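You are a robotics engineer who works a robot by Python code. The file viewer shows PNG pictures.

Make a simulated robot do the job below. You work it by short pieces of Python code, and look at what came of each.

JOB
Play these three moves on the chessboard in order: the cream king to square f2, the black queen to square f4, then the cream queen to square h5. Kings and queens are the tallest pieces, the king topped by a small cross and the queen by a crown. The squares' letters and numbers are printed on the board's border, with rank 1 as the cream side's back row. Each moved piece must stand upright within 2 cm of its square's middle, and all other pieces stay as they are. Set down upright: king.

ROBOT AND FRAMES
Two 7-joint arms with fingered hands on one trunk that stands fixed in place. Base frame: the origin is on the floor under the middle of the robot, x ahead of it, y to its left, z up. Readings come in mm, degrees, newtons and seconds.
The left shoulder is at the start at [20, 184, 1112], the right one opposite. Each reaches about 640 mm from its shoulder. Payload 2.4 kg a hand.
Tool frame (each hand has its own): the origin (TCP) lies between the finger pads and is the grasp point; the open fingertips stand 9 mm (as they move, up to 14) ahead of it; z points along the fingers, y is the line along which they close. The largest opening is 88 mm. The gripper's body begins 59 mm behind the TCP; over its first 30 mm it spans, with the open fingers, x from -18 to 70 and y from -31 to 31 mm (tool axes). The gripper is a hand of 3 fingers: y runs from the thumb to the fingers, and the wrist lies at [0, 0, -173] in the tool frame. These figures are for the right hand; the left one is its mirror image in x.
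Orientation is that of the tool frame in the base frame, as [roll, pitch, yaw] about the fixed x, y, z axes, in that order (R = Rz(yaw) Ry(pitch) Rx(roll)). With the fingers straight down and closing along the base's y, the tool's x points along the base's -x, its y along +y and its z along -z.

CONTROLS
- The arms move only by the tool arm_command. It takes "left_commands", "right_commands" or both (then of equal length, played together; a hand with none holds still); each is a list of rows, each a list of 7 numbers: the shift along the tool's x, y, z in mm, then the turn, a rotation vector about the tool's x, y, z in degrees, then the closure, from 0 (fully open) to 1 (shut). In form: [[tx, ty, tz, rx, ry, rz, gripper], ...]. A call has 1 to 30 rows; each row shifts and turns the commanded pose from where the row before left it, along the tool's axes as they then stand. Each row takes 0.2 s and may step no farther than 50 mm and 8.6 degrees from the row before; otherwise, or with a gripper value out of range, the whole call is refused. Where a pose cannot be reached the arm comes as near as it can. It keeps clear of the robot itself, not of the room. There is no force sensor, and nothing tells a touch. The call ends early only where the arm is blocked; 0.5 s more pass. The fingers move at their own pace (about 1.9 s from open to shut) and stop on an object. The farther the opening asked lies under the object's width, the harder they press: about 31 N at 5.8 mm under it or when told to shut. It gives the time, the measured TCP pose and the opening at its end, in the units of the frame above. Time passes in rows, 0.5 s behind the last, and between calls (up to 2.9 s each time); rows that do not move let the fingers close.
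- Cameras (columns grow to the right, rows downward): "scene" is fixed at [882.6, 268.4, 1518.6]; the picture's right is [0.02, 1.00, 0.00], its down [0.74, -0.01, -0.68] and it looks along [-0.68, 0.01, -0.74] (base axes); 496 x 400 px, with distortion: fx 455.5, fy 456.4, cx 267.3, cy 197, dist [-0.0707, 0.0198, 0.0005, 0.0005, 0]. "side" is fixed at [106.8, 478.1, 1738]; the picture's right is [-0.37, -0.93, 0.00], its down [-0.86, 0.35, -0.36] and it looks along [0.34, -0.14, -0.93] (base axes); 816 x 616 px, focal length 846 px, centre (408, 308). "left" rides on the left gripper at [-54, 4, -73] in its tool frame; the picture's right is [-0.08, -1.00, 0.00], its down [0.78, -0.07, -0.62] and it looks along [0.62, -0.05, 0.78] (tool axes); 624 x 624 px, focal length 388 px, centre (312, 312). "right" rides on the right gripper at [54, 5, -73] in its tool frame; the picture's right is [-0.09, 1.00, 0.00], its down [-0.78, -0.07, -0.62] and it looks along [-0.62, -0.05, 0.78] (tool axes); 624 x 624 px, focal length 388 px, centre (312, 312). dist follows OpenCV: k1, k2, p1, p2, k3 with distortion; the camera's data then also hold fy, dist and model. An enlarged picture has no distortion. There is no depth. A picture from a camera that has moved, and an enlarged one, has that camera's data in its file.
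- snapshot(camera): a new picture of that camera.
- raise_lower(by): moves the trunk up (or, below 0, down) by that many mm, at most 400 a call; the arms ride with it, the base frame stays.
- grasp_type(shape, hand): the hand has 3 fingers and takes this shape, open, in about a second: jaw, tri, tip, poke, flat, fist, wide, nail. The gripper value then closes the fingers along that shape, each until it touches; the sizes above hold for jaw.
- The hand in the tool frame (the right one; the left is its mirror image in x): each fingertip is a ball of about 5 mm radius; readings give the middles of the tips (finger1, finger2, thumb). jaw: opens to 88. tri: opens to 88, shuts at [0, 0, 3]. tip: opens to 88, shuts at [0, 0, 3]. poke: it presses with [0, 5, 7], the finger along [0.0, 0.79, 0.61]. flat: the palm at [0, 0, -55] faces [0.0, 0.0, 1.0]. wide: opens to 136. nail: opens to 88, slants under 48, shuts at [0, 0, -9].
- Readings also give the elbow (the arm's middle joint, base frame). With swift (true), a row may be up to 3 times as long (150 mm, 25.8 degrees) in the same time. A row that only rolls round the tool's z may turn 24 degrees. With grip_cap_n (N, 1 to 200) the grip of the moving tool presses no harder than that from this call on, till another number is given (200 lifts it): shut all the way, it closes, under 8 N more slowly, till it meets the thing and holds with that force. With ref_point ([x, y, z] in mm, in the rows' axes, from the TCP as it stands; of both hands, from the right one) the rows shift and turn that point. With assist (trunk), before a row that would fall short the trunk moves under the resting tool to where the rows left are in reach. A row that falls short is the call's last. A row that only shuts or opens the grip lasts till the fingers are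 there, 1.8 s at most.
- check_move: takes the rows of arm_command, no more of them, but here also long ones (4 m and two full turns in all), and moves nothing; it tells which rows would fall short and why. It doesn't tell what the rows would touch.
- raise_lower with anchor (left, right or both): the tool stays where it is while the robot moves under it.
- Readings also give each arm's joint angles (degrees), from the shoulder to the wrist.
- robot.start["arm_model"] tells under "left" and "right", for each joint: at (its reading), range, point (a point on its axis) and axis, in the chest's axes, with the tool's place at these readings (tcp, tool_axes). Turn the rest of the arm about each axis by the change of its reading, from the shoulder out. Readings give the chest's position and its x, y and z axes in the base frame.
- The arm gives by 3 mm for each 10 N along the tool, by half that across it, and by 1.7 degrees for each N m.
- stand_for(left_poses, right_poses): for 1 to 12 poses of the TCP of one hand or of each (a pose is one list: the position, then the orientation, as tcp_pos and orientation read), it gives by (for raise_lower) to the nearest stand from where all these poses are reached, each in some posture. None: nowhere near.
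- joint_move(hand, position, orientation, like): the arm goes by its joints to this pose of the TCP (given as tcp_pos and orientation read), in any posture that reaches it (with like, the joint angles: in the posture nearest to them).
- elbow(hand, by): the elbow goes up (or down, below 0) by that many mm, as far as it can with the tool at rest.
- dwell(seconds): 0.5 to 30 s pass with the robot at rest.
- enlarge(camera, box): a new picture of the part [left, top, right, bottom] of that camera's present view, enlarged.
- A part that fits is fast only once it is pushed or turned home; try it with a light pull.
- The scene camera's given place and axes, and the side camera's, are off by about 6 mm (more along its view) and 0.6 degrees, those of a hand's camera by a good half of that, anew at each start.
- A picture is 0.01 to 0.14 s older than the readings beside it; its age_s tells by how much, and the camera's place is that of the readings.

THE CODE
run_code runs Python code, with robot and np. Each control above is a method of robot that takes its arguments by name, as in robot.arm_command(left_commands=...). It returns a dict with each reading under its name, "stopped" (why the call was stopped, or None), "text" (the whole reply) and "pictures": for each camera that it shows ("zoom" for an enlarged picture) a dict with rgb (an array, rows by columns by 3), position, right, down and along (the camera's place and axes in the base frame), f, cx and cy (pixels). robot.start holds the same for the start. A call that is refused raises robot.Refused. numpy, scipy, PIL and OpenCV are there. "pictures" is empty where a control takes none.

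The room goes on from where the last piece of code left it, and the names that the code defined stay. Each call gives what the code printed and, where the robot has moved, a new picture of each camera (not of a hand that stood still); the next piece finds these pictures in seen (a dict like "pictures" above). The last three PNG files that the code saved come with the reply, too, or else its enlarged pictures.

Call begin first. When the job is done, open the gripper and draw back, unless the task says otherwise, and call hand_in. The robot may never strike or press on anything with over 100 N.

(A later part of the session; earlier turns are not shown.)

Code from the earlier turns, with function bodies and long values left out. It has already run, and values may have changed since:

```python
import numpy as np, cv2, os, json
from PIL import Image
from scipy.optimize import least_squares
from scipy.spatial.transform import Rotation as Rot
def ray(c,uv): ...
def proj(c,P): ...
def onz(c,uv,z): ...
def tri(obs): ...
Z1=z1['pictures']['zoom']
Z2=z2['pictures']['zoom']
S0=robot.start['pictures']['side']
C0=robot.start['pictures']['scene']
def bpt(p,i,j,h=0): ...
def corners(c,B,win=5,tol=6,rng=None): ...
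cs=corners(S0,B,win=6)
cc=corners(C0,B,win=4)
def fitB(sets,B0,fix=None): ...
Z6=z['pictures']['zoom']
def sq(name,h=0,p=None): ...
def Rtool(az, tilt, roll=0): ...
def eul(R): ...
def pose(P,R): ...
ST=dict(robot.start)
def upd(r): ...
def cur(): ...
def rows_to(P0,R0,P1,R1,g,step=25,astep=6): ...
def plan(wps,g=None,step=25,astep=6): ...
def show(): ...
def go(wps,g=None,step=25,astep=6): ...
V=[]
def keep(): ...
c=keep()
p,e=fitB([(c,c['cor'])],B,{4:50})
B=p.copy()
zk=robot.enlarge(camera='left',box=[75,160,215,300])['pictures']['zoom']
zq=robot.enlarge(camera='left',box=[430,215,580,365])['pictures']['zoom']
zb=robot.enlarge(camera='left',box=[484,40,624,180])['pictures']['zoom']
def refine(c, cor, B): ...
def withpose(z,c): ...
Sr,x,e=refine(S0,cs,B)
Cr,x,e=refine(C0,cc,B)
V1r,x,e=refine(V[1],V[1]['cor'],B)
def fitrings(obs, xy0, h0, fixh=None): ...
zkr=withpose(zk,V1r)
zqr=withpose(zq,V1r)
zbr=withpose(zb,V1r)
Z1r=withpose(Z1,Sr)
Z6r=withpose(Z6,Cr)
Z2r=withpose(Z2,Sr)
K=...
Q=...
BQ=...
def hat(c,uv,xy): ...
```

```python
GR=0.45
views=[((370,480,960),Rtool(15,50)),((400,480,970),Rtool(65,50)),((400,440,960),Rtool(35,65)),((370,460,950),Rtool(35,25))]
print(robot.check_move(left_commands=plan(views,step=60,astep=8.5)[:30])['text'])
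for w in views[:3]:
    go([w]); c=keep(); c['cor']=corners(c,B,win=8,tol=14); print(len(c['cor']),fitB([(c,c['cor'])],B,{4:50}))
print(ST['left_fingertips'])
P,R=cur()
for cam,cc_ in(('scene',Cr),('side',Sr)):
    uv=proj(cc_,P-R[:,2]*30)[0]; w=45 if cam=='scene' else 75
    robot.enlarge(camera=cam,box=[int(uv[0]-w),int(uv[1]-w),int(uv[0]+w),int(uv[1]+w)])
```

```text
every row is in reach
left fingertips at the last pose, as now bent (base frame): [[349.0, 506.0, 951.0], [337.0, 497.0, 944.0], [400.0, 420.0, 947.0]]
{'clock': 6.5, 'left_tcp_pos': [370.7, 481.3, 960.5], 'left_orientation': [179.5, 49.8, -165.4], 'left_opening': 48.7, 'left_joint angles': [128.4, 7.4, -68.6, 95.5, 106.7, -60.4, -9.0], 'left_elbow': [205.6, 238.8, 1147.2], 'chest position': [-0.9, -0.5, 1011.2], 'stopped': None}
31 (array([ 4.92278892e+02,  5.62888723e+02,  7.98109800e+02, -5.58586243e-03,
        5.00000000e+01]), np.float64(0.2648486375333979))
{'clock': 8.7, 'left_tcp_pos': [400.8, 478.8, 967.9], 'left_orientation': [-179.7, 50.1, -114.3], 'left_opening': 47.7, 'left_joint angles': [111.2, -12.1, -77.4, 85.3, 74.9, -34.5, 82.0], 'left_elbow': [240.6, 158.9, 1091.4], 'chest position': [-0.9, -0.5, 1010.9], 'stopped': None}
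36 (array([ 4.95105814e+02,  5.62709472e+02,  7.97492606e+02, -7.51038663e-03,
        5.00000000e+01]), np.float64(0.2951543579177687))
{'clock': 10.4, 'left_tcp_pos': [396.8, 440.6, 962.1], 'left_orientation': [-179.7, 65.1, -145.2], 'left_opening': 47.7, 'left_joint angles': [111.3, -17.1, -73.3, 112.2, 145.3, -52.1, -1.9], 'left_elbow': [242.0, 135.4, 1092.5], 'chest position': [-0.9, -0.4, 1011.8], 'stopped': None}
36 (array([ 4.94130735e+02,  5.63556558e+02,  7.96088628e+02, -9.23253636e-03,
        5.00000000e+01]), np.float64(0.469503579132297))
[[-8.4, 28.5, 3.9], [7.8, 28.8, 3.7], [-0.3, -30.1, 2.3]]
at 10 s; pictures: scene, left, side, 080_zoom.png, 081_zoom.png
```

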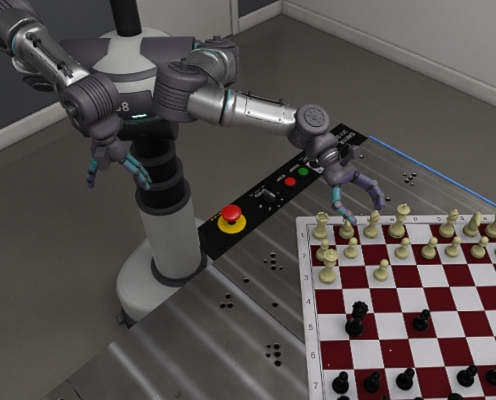

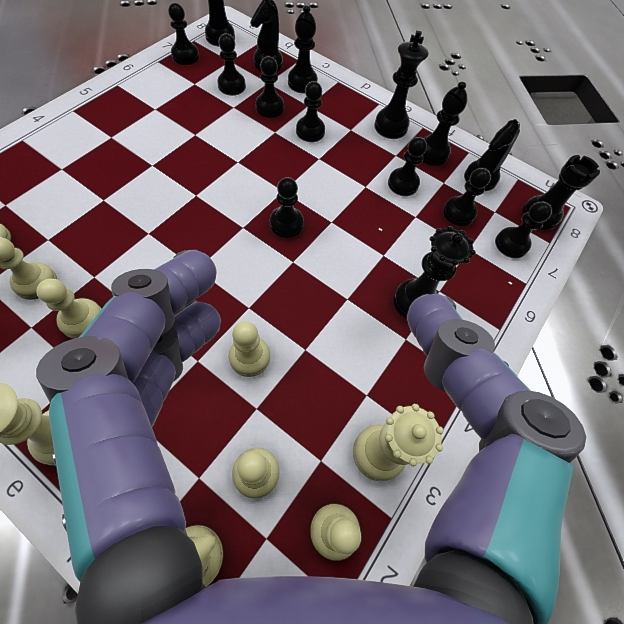

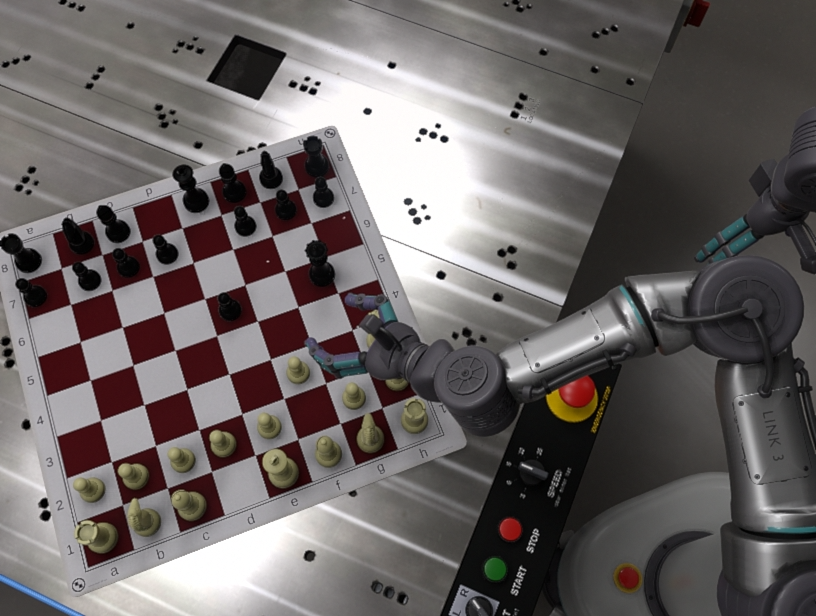

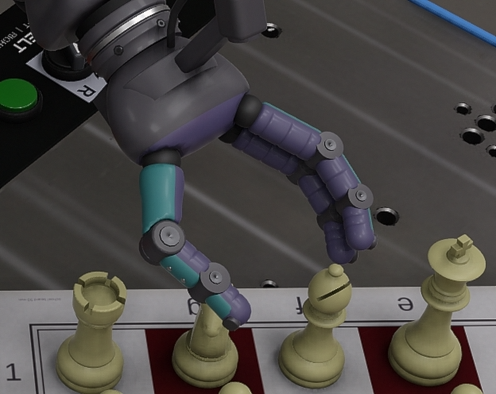

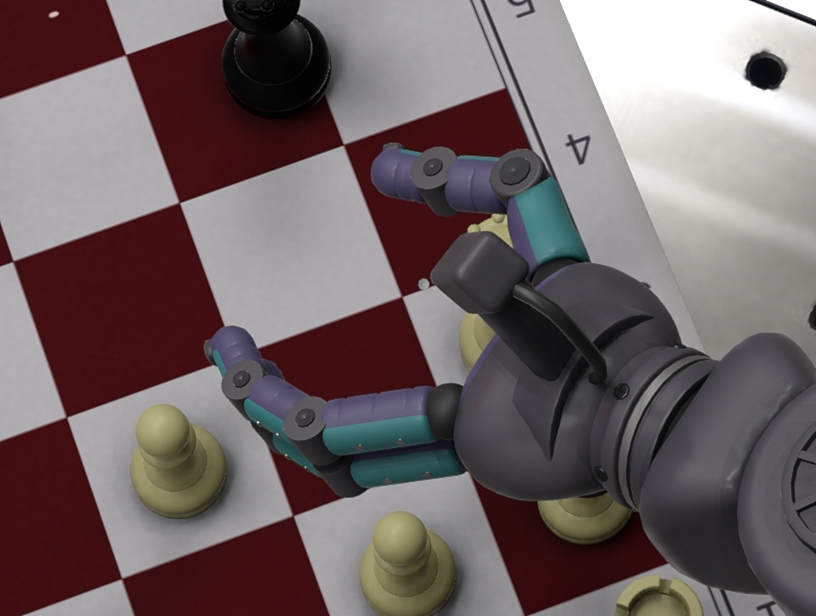

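```python
zbk=robot.enlarge(camera='left',box=[345,25,465,145])['pictures']['zoom']
zbq=robot.enlarge(camera='left',box=[380,215,490,325])['pictures']['zoom']
zf=robot.enlarge(camera='left',box=[130,170,490,430])['pictures']['zoom']
for zz,n in((zbk,'a'),(zbq,'b')):
    Image.fromarray((255*(zz['rgb']/255.)**0.55).astype(np.uint8)).save(f'{n}.png')
Image.fromarray(zf['rgb']).save('c.png')
go([views[3]]); c=keep(); c['cor']=corners(c,B,win=8,tol=14); print(len(c['cor']),fitB([(c,c['cor'])],B,{4:50}))
def corr(c,x):
    # x: camera offset in its own axes, small rotation in its own axes
    R0=np.stack([c['right'],c['down'],c['along']],1)
    R=R0@Rot.from_rotvec(x[3:6]).as_matrix()
    d=dict(c);d['position']=c['position']+R0@x[:3];d['right'],d['down'],d['along']=R[:,0],R[:,1],R[:,2];return d
def handeye(V):
    n=len(V)
    def f(x):
        p=np.r_[x[6:10],50];out=[x[:3]/3,x[3:6]/0.006]
        for i,c in enumerate(V):
            e=x[10+6*i:16+6*i]
            cc=corr(corr(c,x[:6]),e)
            ks=list(c['cor'])
            out.append(((proj(cc,np.array([bpt(p,*k) for k in ks]))-np.array([c['cor'][k] for k in ks]))/0.2).ravel())
            out+= [e[:3]/0.4,e[3:]/0.002]
        return np.concatenate(out)
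    x0=np.r_[np.zeros(6),B[:4],np.zeros(6*n)]
    r=least_squares(f,x0,loss='soft_l1',f_scale=2,x_scale=np.r_[[1,1,1,.003,.003,.003],[1,1,1,.003],[1,1,1,.003,.003,.003]*n])
    cov=np.linalg.inv(r.jac.T@r.jac)
    print('he',r.x[:6].round(4),np.sqrt(np.diag(cov))[:6].round(4));print('B',r.x[6:10].round(4),np.sqrt(np.diag(cov))[6:10].round(3))
    print(r.x[10:].reshape(-1,6).round(4))
    return r.x[:6],np.r_[r.x[6:10],50]
np.set_printoptions(suppress=True,linewidth=160)
HE,B2=handeye(V)
```

```text
{'clock': 12.1, 'left_tcp_pos': [371.1, 460.0, 950.8], 'left_orientation': [179.8, 24.7, -144.7], 'left_opening': 47.7, 'left_joint angles': [117.6, 0.0, -77.6, 80.2, 77.6, -65.3, 45.3], 'left_elbow': [233.4, 209.8, 1118.2], 'chest position': [-0.9, -0.4, 1011.6], 'stopped': None}
16 (array([ 4.90404420e+02,  5.62090846e+02,  7.98730435e+02, -5.47019659e-03,
        5.00000000e+01]), np.float64(0.16960239432958832))
he [-0.391  -3.5275 -4.2498 -0.001  -0.0036  0.0026] [0.7157 0.607  0.9992 0.0009 0.001  0.0032]
B [493.9013 565.6247 802.036   -0.0092] [0.69  0.774 0.985 0.003]
[[-0.2125  0.2923 -0.3957 -0.0001  0.0005  0.    ]
 [ 0.316   0.1142  0.3388 -0.0012  0.001   0.0016]
 [-0.7726  0.1118  0.7113 -0.0006  0.0001  0.0008]
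 [-0.1573 -0.168  -0.2176 -0.0006 -0.0011 -0.0008]
 [ 0.3119 -0.1503 -0.432   0.0006 -0.0005 -0.0012]
 [ 0.354  -0.2518  0.0397  0.002  -0.0003 -0.0001]]
at 12 s; pictures: scene, left, side, a.png, b.png, c.png
```

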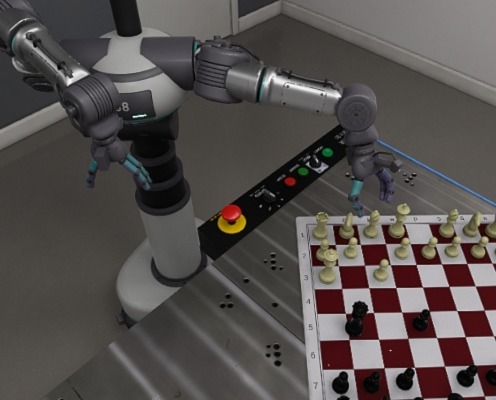

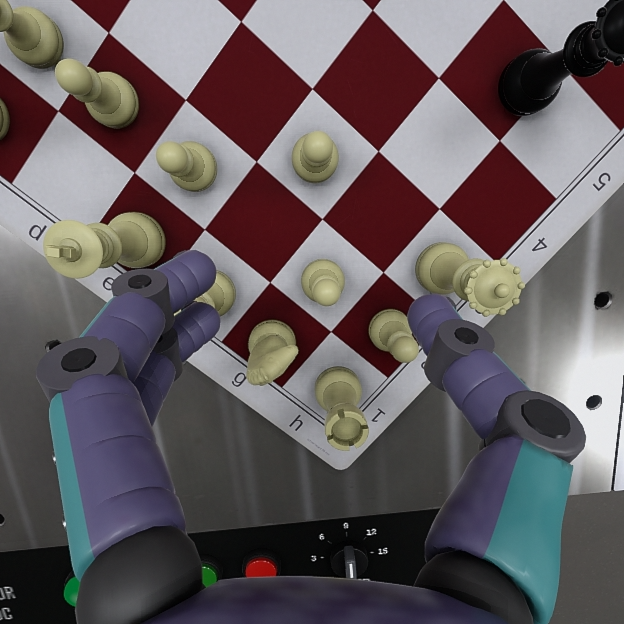

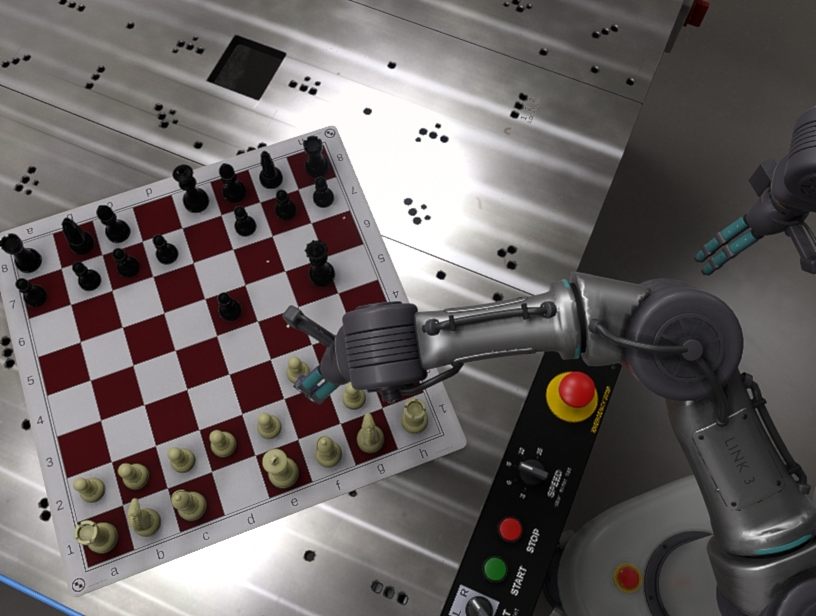

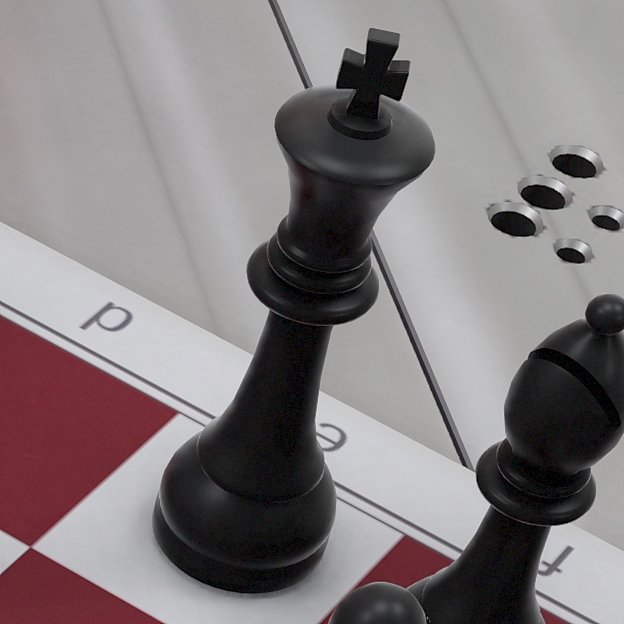

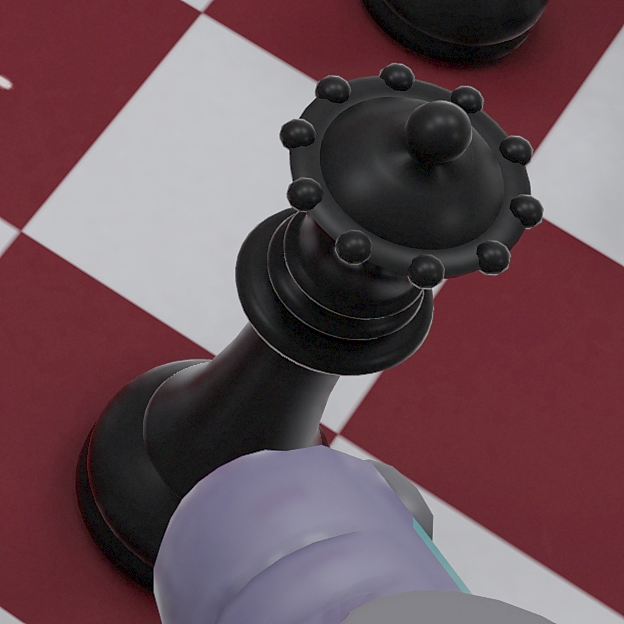

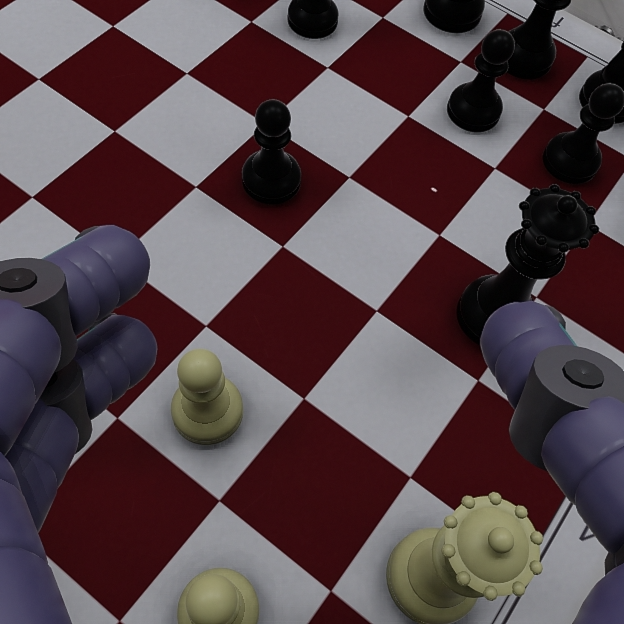

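```python
c=V[4]; tips=np.array([[-8.2,28.9,3.7],[8,28.9,3.6],[0,-29.9,2.6]])
W=c['tcp']+tips@c['R'].T
print('nominal',proj(zf,W).round(1)); print('corr',proj(corr(zf,HE),W).round(1))
im=zf['rgb'].copy()
for cam,col in((zf,(255,0,0)),(corr(zf,HE),(0,255,0))):
    for w,uv in zip(W,proj(cam,W)):
        d=(w-cam['position'])@cam['along']
        cv2.circle(im,tuple(int(round(a)) for a in uv),int(5.3*cam['f']/d),col,1)
Image.fromarray(im).resize((1248,1248),Image.LANCZOS).crop((0,350,1248,850)).save('a.png')
print(c['R'].T@(c['position']-c['tcp']), c['R'].T@(corr(c,HE)['position']-c['tcp']))
# king profile from the black king
V4r,x,e=refine(V[4],V[4]['cor'],B)
zz=withpose(zbk,V4r)
BK=fitrings({'head':[(zz,[(275,125),(435,147),(370,186),(330,86)])],'collar':[(zz,[(247,270),(379,288),(322,325)])],'base':[(zz,[(152,520),(235,593),(310,570)])]},sq('e8')[:2],dict(head=70,collar=48,base=1),dict(base=1))
for uv in [(289,165),(291,195),(287,220),(279,232),(398,190),(381,213),(372,235),(270,312),(333,325),(258,350),(322,370),(235,395),(317,420),(205,430),(383,33)]: print(uv,hat(zz,uv,BK[:2]))
```

```text
nominal [[ 97.7 228.8]
 [110.7 328.1]
 [529.6 315.2]]
corr [[113.3 259.8]
 [124.6 351.7]
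 [525.7 338.9]]
[-53.78507445   4.7273393  -72.50074503] [-59.13786718   5.57312031 -73.63525044]
axis [669.8 536.2] {'head': [70.5, 12.4], 'collar': [47.9, 10.8], 'base': [1.0, 15.4]} rms 0.23
(289, 165) (np.float64(64.3), np.float64(8.4))
(291, 195) (np.float64(60.1), np.float64(6.9))
(287, 220) (np.float64(56.3), np.float64(6.4))
(279, 232) (np.float64(54.2), np.float64(7.1))
(398, 190) (np.float64(64.6), np.float64(8.8))
(381, 213) (np.float64(60.7), np.float64(7.3))
(372, 235) (np.float64(57.2), np.float64(7.0))
(270, 312) (np.float64(41.6), np.float64(5.1))
(333, 325) (np.float64(42.1), np.float64(5.4))
(258, 350) (np.float64(35.0), np.float64(5.3))
(322, 370) (np.float64(34.4), np.float64(5.8))
(235, 395) (np.float64(26.5), np.float64(7.1))
(317, 420) (np.float64(25.9), np.float64(7.5))
(205, 430) (np.float64(19.2), np.float64(10.5))
(383, 33) (np.float64(84.6), np.float64(0.2))
at 12 s; pictures: a.png
```

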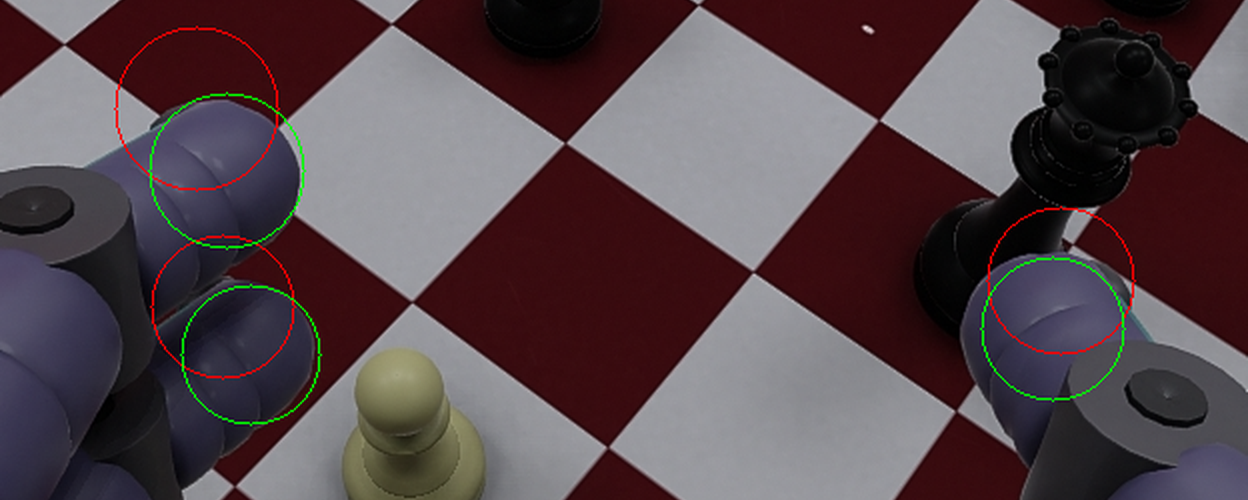

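```python
B1=B.copy()
def toboard(P,p):
    th=p[3]; d=np.array(P[:2])-p[:2]
    return np.array([d@[np.sin(th),-np.cos(th)],d@[np.cos(th),np.sin(th)]])/50+4
B=B2.copy()
PK=bpt(B,*toboard(K[:2],B1)); PQ=bpt(B,*toboard(Q[:2],B1)); PB=bpt(B,*toboard(BQ[:2],B1))
print(PK,PQ,PB,sq('f2'),sq('f4'),sq('h5'))
def tcp_for(P,h,R,yoff=0,zt=3.2):
    # TCP such that the fingertips' plane centre is on the piece's axis at height h; the axis sits at tool y = yoff
    return np.array([P[0],P[1],B[2]+h])-R@np.array([0,yoff,zt])
RK=Rtool(40,20)
TK=tcp_for(PK,58.5,RK,0.7)
up=np.array([0,0,1.])
TK2=tcp_for(sq('f2'),58.5,RK,0.7)
print(robot.check_move(left_commands=plan([(TK+80*up,RK),(TK,RK),(TK+80*up,RK),(TK2+80*up,RK),(TK2,RK)],step=40))['text'])
go([(TK+85*up,RK),(TK+50*up,RK)])
PROF_K=[(1,16.3),(15.6,11.3),(47.5,10.7),(50.8,8.4),(70,12.5)]
PROF_Q=[(1,16),(15.5,11.2),(49.2,11.1),(52,8.3),(70.2,12.5)]
def overlay(cam,P,prof,name,gamma=1.0,extra=None):
    im=(255*(cam['rgb']/255.)**gamma).astype(np.uint8).copy()
    t=np.linspace(0,2*np.pi,40)
    for h,r in prof:
        for uv in proj(cam,np.stack([P[0]+r*np.cos(t),P[1]+r*np.sin(t),np.full(40,P[2]+h)],1)):
            cv2.circle(im,(int(round(uv[0]-.5)),int(round(uv[1]-.5))),1,(0,255,0),-1)
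    Image.fromarray(im).save(name)
def zoomon(P,h=45,half=100):
    c=keep(); cc=corr(c,HE)
    uv=proj(cc,P+h*up)[0]; uv=np.clip(uv,half,624-half)
    z=robot.enlarge(camera='left',box=[int(uv[0]-half),int(uv[1]-half),int(uv[0]+half),int(uv[1]+half)])['pictures']['zoom']
    return corr(z,HE)
zz=zoomon(PK); overlay(zz,PK,PROF_K,'a.png')
```

```text
[313.66599055 543.94389942 802.03601898] [417.17883002 391.27777627 802.03601898] [521.81734009 425.43718966 802.03601898] [368.21519417 491.78021349 802.03601898] [468.2109449  490.85834785 802.03601898] [517.28695463 390.40166431 802.03601898]
every row is in reach
left fingertips at the last pose, as now bent (base frame): [[357.0, 519.0, 861.0], [345.0, 509.0, 856.0], [388.0, 468.0, 861.0]]
{'clock': 13.9, 'left_tcp_pos': [313.0, 542.5, 911.6], 'left_orientation': [-179.8, 20.4, -140.4], 'left_opening': 47.7, 'left_joint angles': [115.5, 19.7, -77.3, 69.0, 74.9, -65.9, 41.8], 'left_elbow': [219.6, 287.8, 1100.4], 'chest position': [-0.9, -0.3, 1010.8], 'stopped': None}
at 14 s; pictures: scene, left, side, a.png
```

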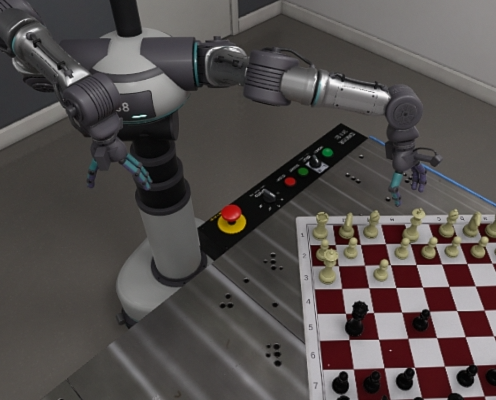

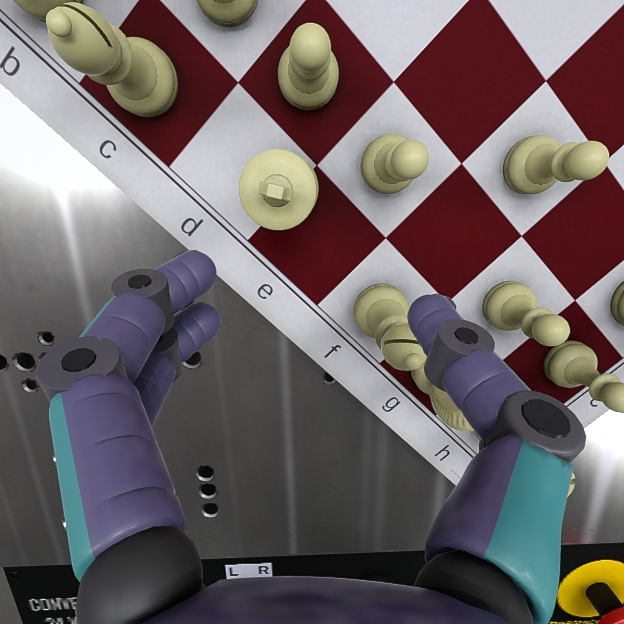

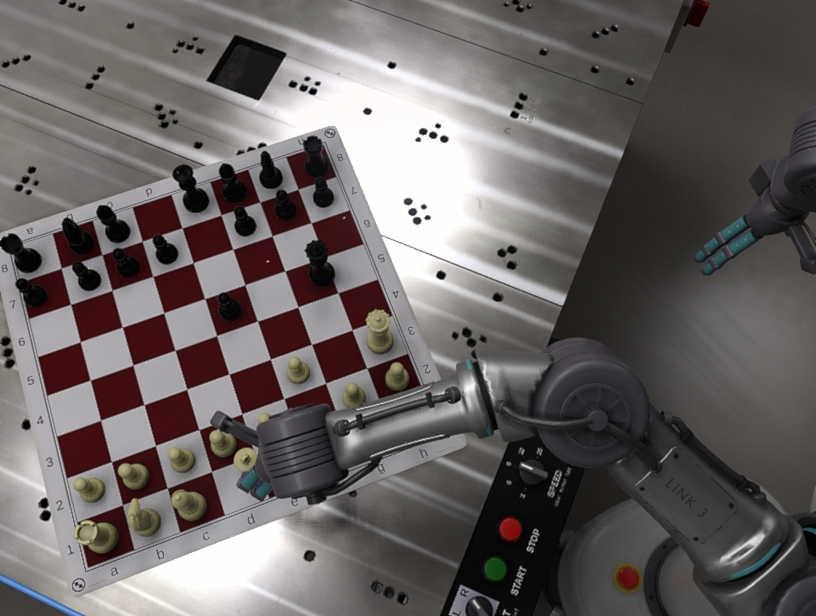

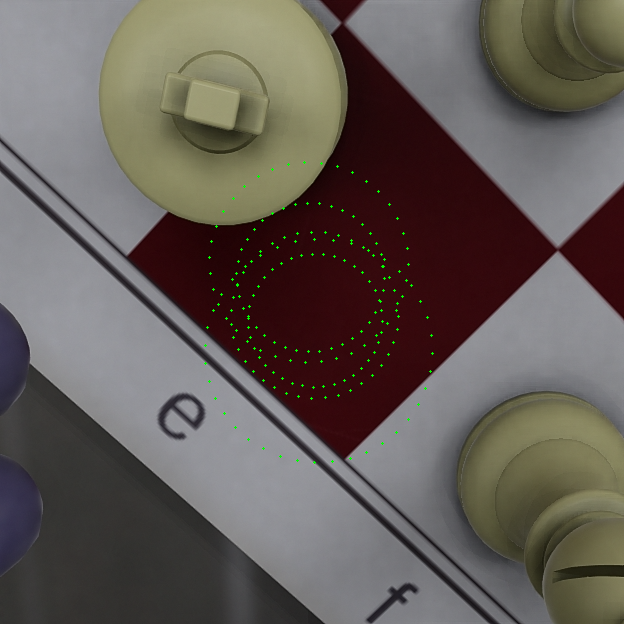

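```python
c=V[-1]; cc1=corr(c,HE)
c['cor']=corners(cc1,B,win=9,tol=12);print(len(c['cor']),fitB([(cc1,c['cor'])],B,{4:50}),B)
print('king head',onz(zz,(220,101),B[2]+70),'top',onz(zz,(213,106),B[2]+84))
r=upd(robot.dwell(seconds=2))
zz2=zoomon(np.array([322,570,B[2]]))
s=robot.snapshot(camera='scene')['pictures']['scene']
a=np.hstack([C0['rgb'][190:400,285:496],s['rgb'][190:400,285:496]])
Image.fromarray(a).resize((a.shape[1]*3,a.shape[0]*3),Image.LANCZOS).save('a.png')
Image.fromarray(zz2['rgb']).save('b.png')
zs=robot.enlarge(camera='scene',box=[360,160,460,260])['pictures']['zoom']
Image.fromarray(zs['rgb']).save('c.png')
```

```text
8 (array([494.22400659, 564.43202298, 803.28970307,  -0.01029444,  50.        ]), np.float64(1.2089783611325686)) [493.9012818  565.62469449 802.03601898  -0.00921879  50.        ]
king head [325.81160521 569.71046986 872.03601898] top [325.69252264 569.45033389 886.03601898]
at 16 s; pictures: scene, side, a.png, b.png, c.png
```

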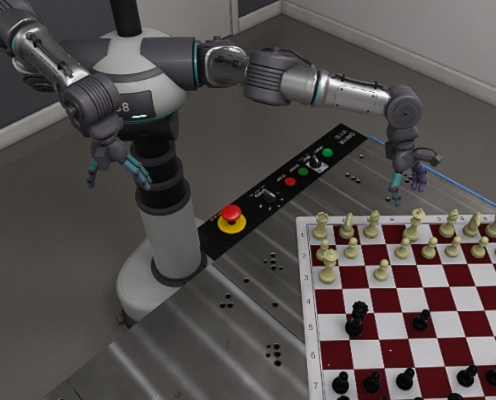

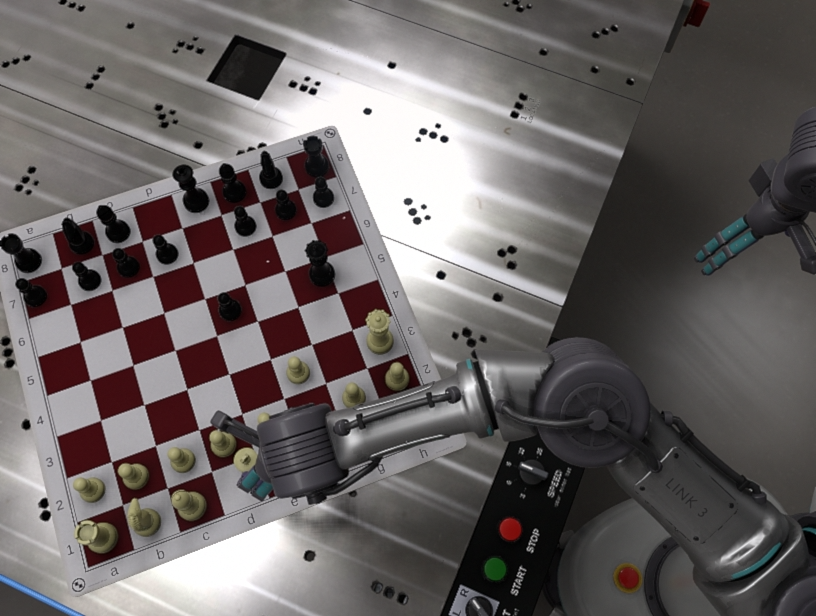

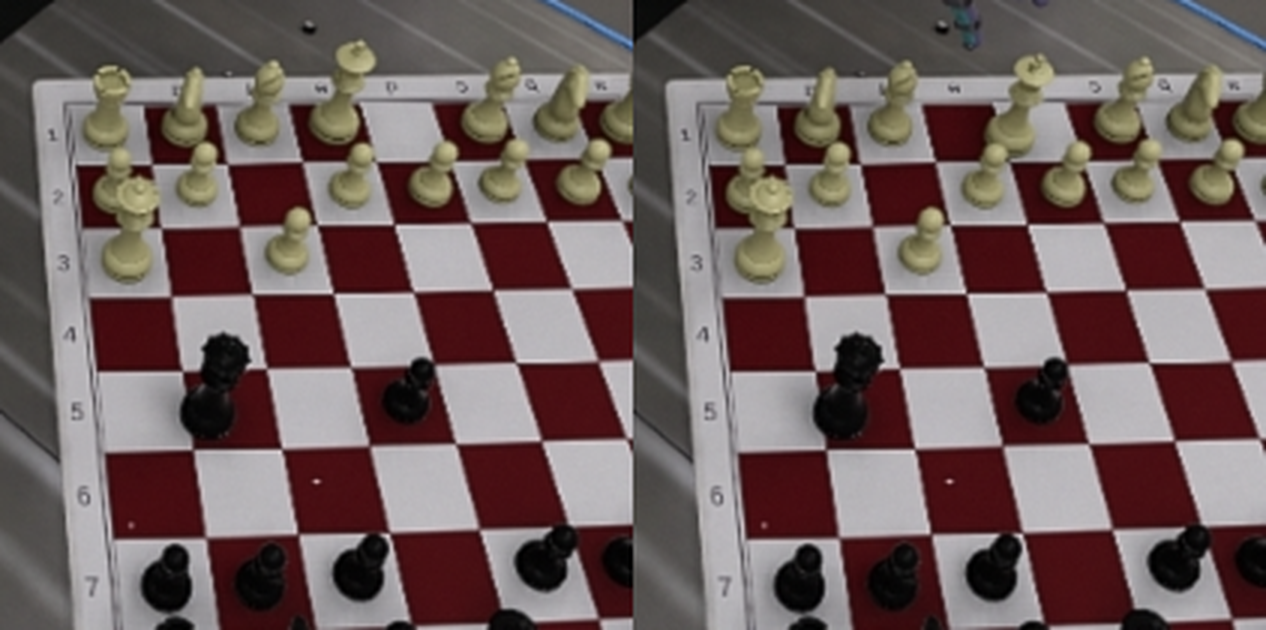

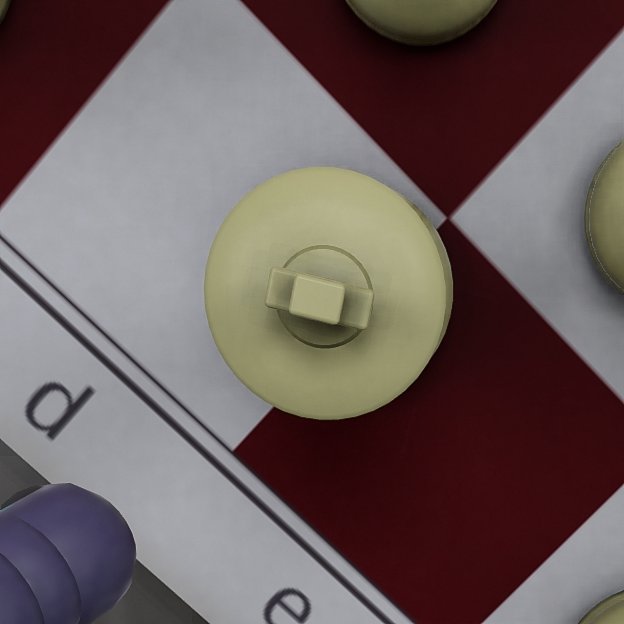

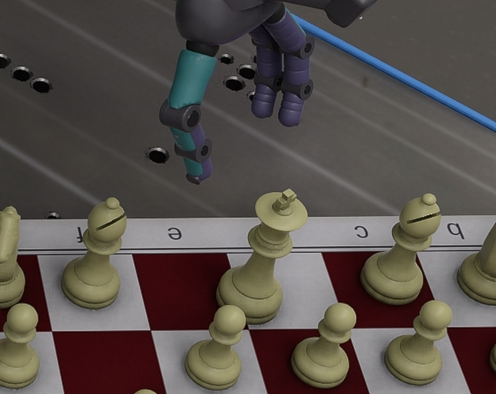

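```python
print(onz(zz2,(327,293),B[2]+70))
PK=np.array([325.8,569.7,B[2]])
TK=tcp_for(PK,58.5,RK,0.7)
print(robot.check_move(left_commands=plan([(TK+55*up,RK),(TK,RK),(TK+80*up,RK),(TK2+80*up,RK),(TK2,RK)],step=40))['text'])
go([(TK+55*up,RK)],step=10)
zz=zoomon(PK); overlay(zz,PK,PROF_K,'a.png')
```

```text
[326.11611705 569.72088512 872.03601898]
every row is in reach
left fingertips at the last pose, as now bent (base frame): [[357.0, 519.0, 863.0], [345.0, 509.0, 858.0], [389.0, 469.0, 862.0]]
{'clock': 16.9, 'left_tcp_pos': [326.1, 570.4, 918.8], 'left_orientation': [-179.8, 19.6, -139.8], 'left_opening': 47.7, 'left_joint angles': [112.8, 29.6, -78.1, 48.5, 71.7, -70.8, 52.7], 'left_elbow': [200.8, 325.1, 1081.7], 'chest position': [-1.0, -0.1, 1010.8], 'stopped': None}
at 17 s; pictures: scene, left, side, a.png
```

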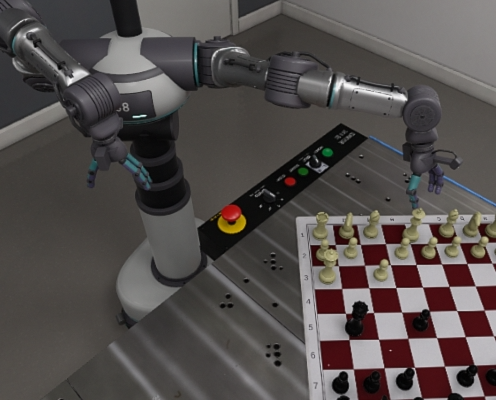

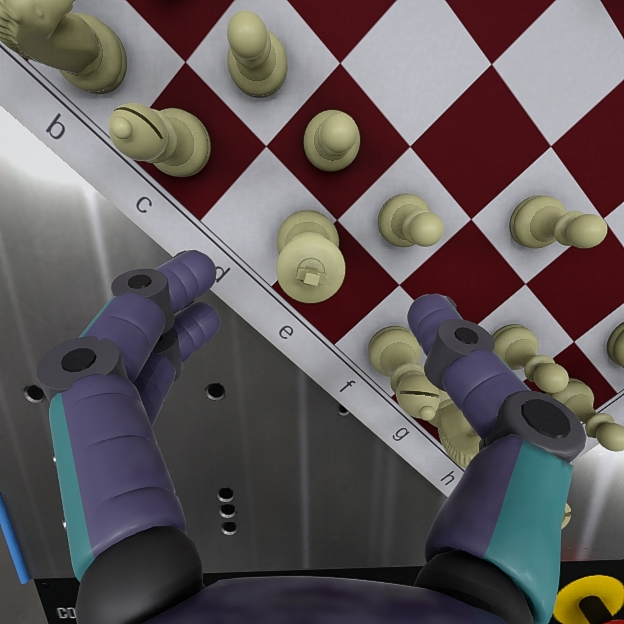

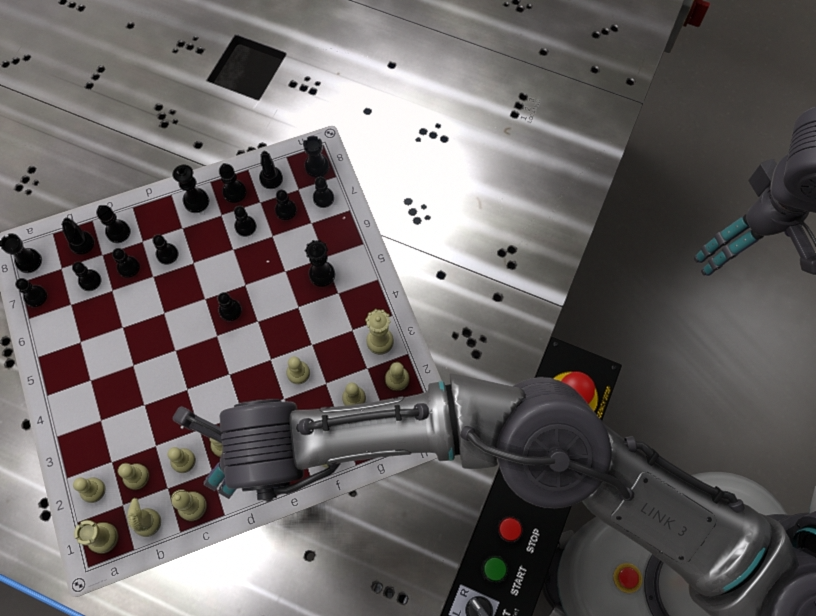

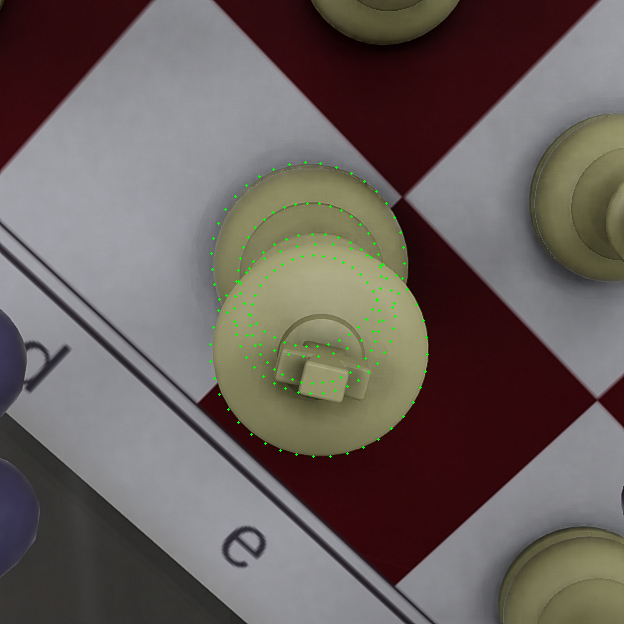

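```python
go([(TK+15*up,RK)],step=10)
go([(TK,RK)],step=5)
print(TK,cur()[0]-TK)
zz=zoomon(PK,h=50,half=130); overlay(zz,PK,PROF_K,'a.png')
P,R=cur(); print('axis in tool',R.T@(PK+58.5*up-P))
zs=robot.enlarge(camera='scene',box=[370,170,460,260])['pictures']['zoom']
Image.fromarray(zs['rgb']).save('c.png')
```

```text
{'clock': 18.2, 'left_tcp_pos': [326.2, 568.7, 876.6], 'left_orientation': [179.9, 20.0, -140.1], 'left_opening': 47.7, 'left_joint angles': [107.3, 28.0, -74.5, 54.3, 76.8, -65.1, 48.1], 'left_elbow': [209.9, 319.4, 1067.7], 'chest position': [-0.9, -0.3, 1011.5], 'stopped': None}
{'clock': 19.1, 'left_tcp_pos': [325.4, 567.6, 864.7], 'left_orientation': [179.7, 20.0, -140.0], 'left_opening': 47.7, 'left_joint angles': [106.1, 28.1, -72.9, 55.3, 77.4, -63.4, 47.0], 'left_elbow': [211.3, 318.5, 1062.6], 'chest position': [-0.9, -0.3, 1011.5], 'stopped': None}
[325.41154291 568.4602607  863.54303537] [-0.01154291 -0.8602607   1.15696463]
axis in tool [-0.13222096  1.32810609  4.48635595]
at 19 s; pictures: scene, left, side, a.png, c.png
```

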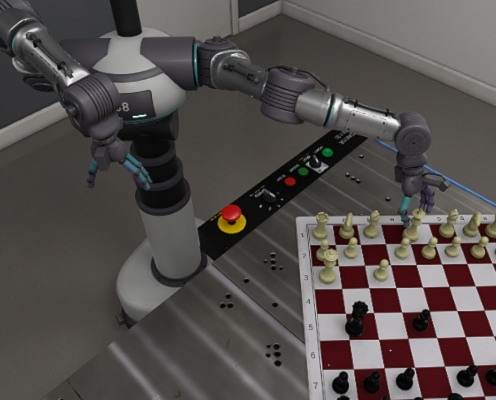

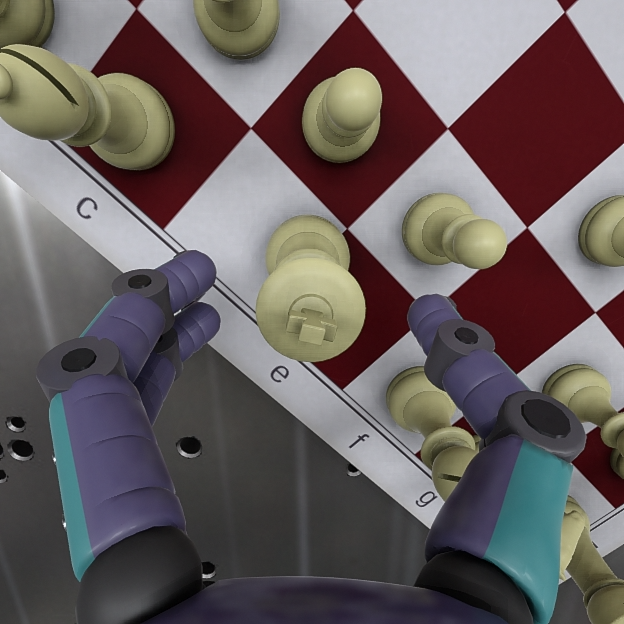

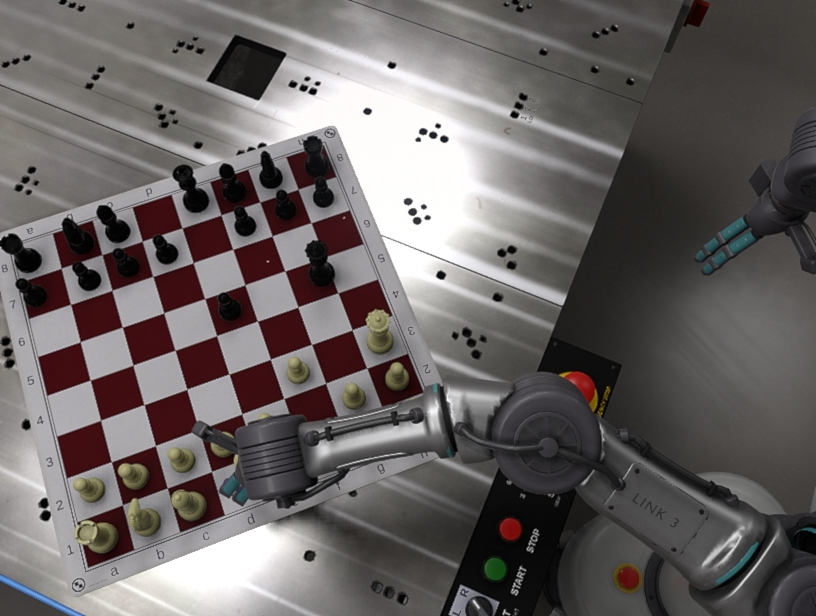

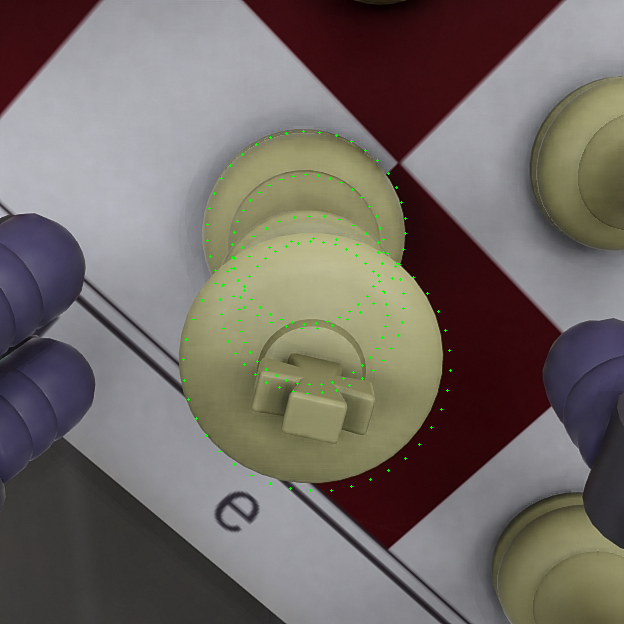

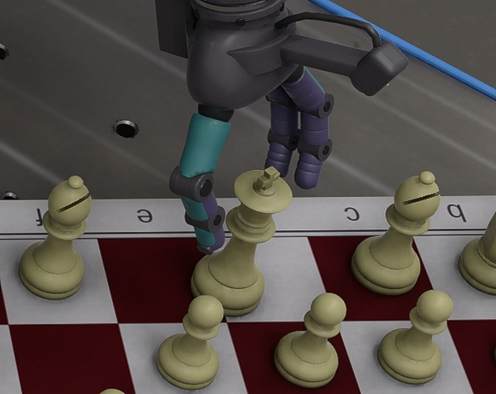

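```python
upd(robot.arm_command(left_commands=[[-0.5,0.9,1.8,0,0,0,0.45],[0,0,0,0,0,0,0.62]]));show()
GR=1.0
r=upd(robot.arm_command(left_commands=[[0,0,0,0,0,0,1.0]]+[[0,0,0,0,0,0,1.0]]*5,grip_cap_n=5));show();print(ST['left_fingertips'])
zz=zoomon(PK,h=50,half=130); overlay(zz,PK,PROF_K,'a.png')
zs=robot.enlarge(camera='scene',box=[370,170,460,260])['pictures']['zoom']
Image.fromarray(zs['rgb']).save('c.png')
```

```text
{'clock': 20.4, 'left_tcp_pos': [325.3, 567.2, 863.3], 'left_orientation': [179.8, 19.9, -140.0], 'left_opening': 32.2, 'left_joint angles': [105.8, 28.5, -72.7, 54.7, 77.4, -63.3, 47.2], 'left_elbow': [212.8, 318.1, 1061.1], 'chest position': [-0.9, -0.3, 1011.5], 'stopped': None}
{'clock': 22.5, 'left_tcp_pos': [325.3, 567.2, 863.3], 'left_orientation': [179.8, 19.9, -140.0], 'left_opening': 10.1, 'left_joint angles': [105.8, 28.5, -72.7, 54.6, 77.4, -63.3, 47.2], 'left_elbow': [212.8, 318.1, 1061.1], 'chest position': [-0.9, -0.3, 1011.5], 'stopped': None}
[[-8.2, 12.7, 3.6], [8.7, 8.7, 2.3], [-0.2, -9.9, 3.2]]
at 23 s; pictures: scene, left, side, a.png, c.png
```

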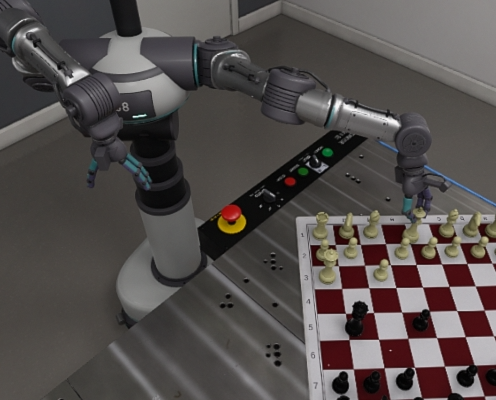

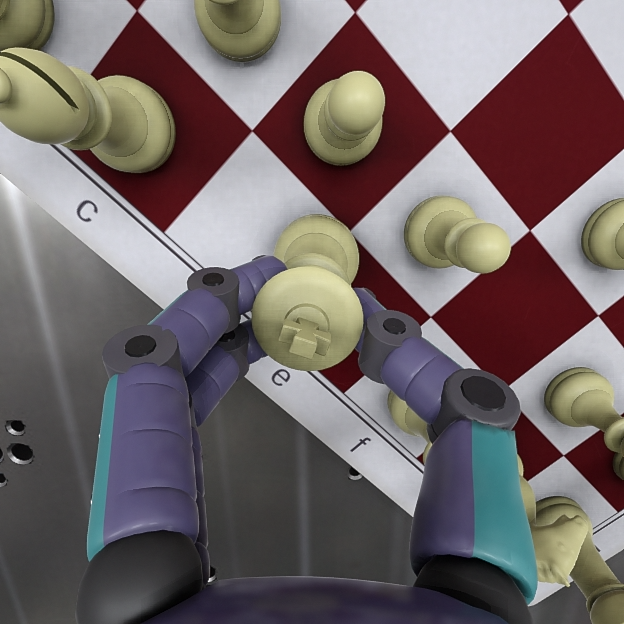

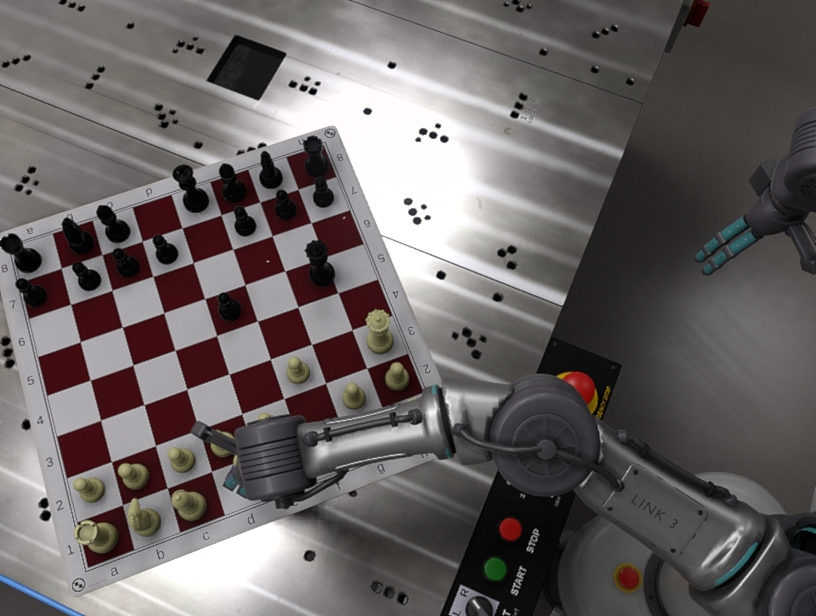

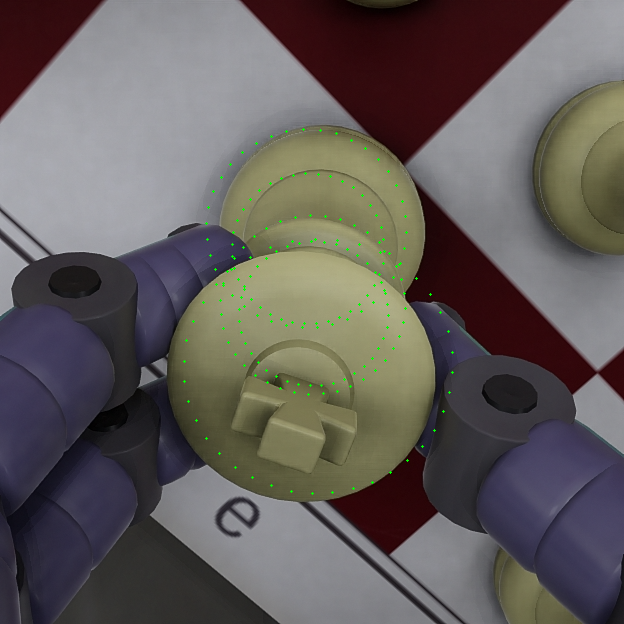

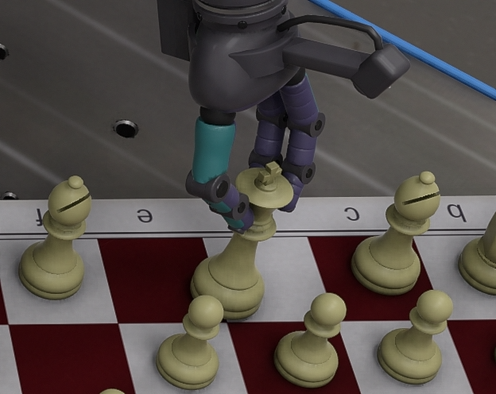

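```python
PG,RG=cur()
go([(PG+24*up,RK),(PG+75*up,RK)],step=8)
print(ST['left_fingertips'])
zz=zoomon(PK+75*up,h=50,half=130); overlay(zz,PK+(cur()[0]-PG),PROF_K,'a.png')
zs=robot.enlarge(camera='scene',box=[380,150,470,240])['pictures']['zoom']
Image.fromarray(zs['rgb']).save('c.png')
```

```text
{'clock': 24.8, 'left_tcp_pos': [324.7, 568.6, 939.1], 'left_orientation': [-179.8, 20.4, -139.9], 'left_opening': 9.1, 'left_joint angles': [115.6, 28.8, -79.6, 48.8, 70.4, -72.1, 53.0], 'left_elbow': [199.8, 322.4, 1091.5], 'chest position': [-1.0, -0.4, 1011.5], 'stopped': None}
[[-8.2, 12.7, 3.6], [8.7, 8.7, 2.3], [-0.2, -9.9, 3.2]]
at 25 s; pictures: scene, left, side, a.png, c.png
```

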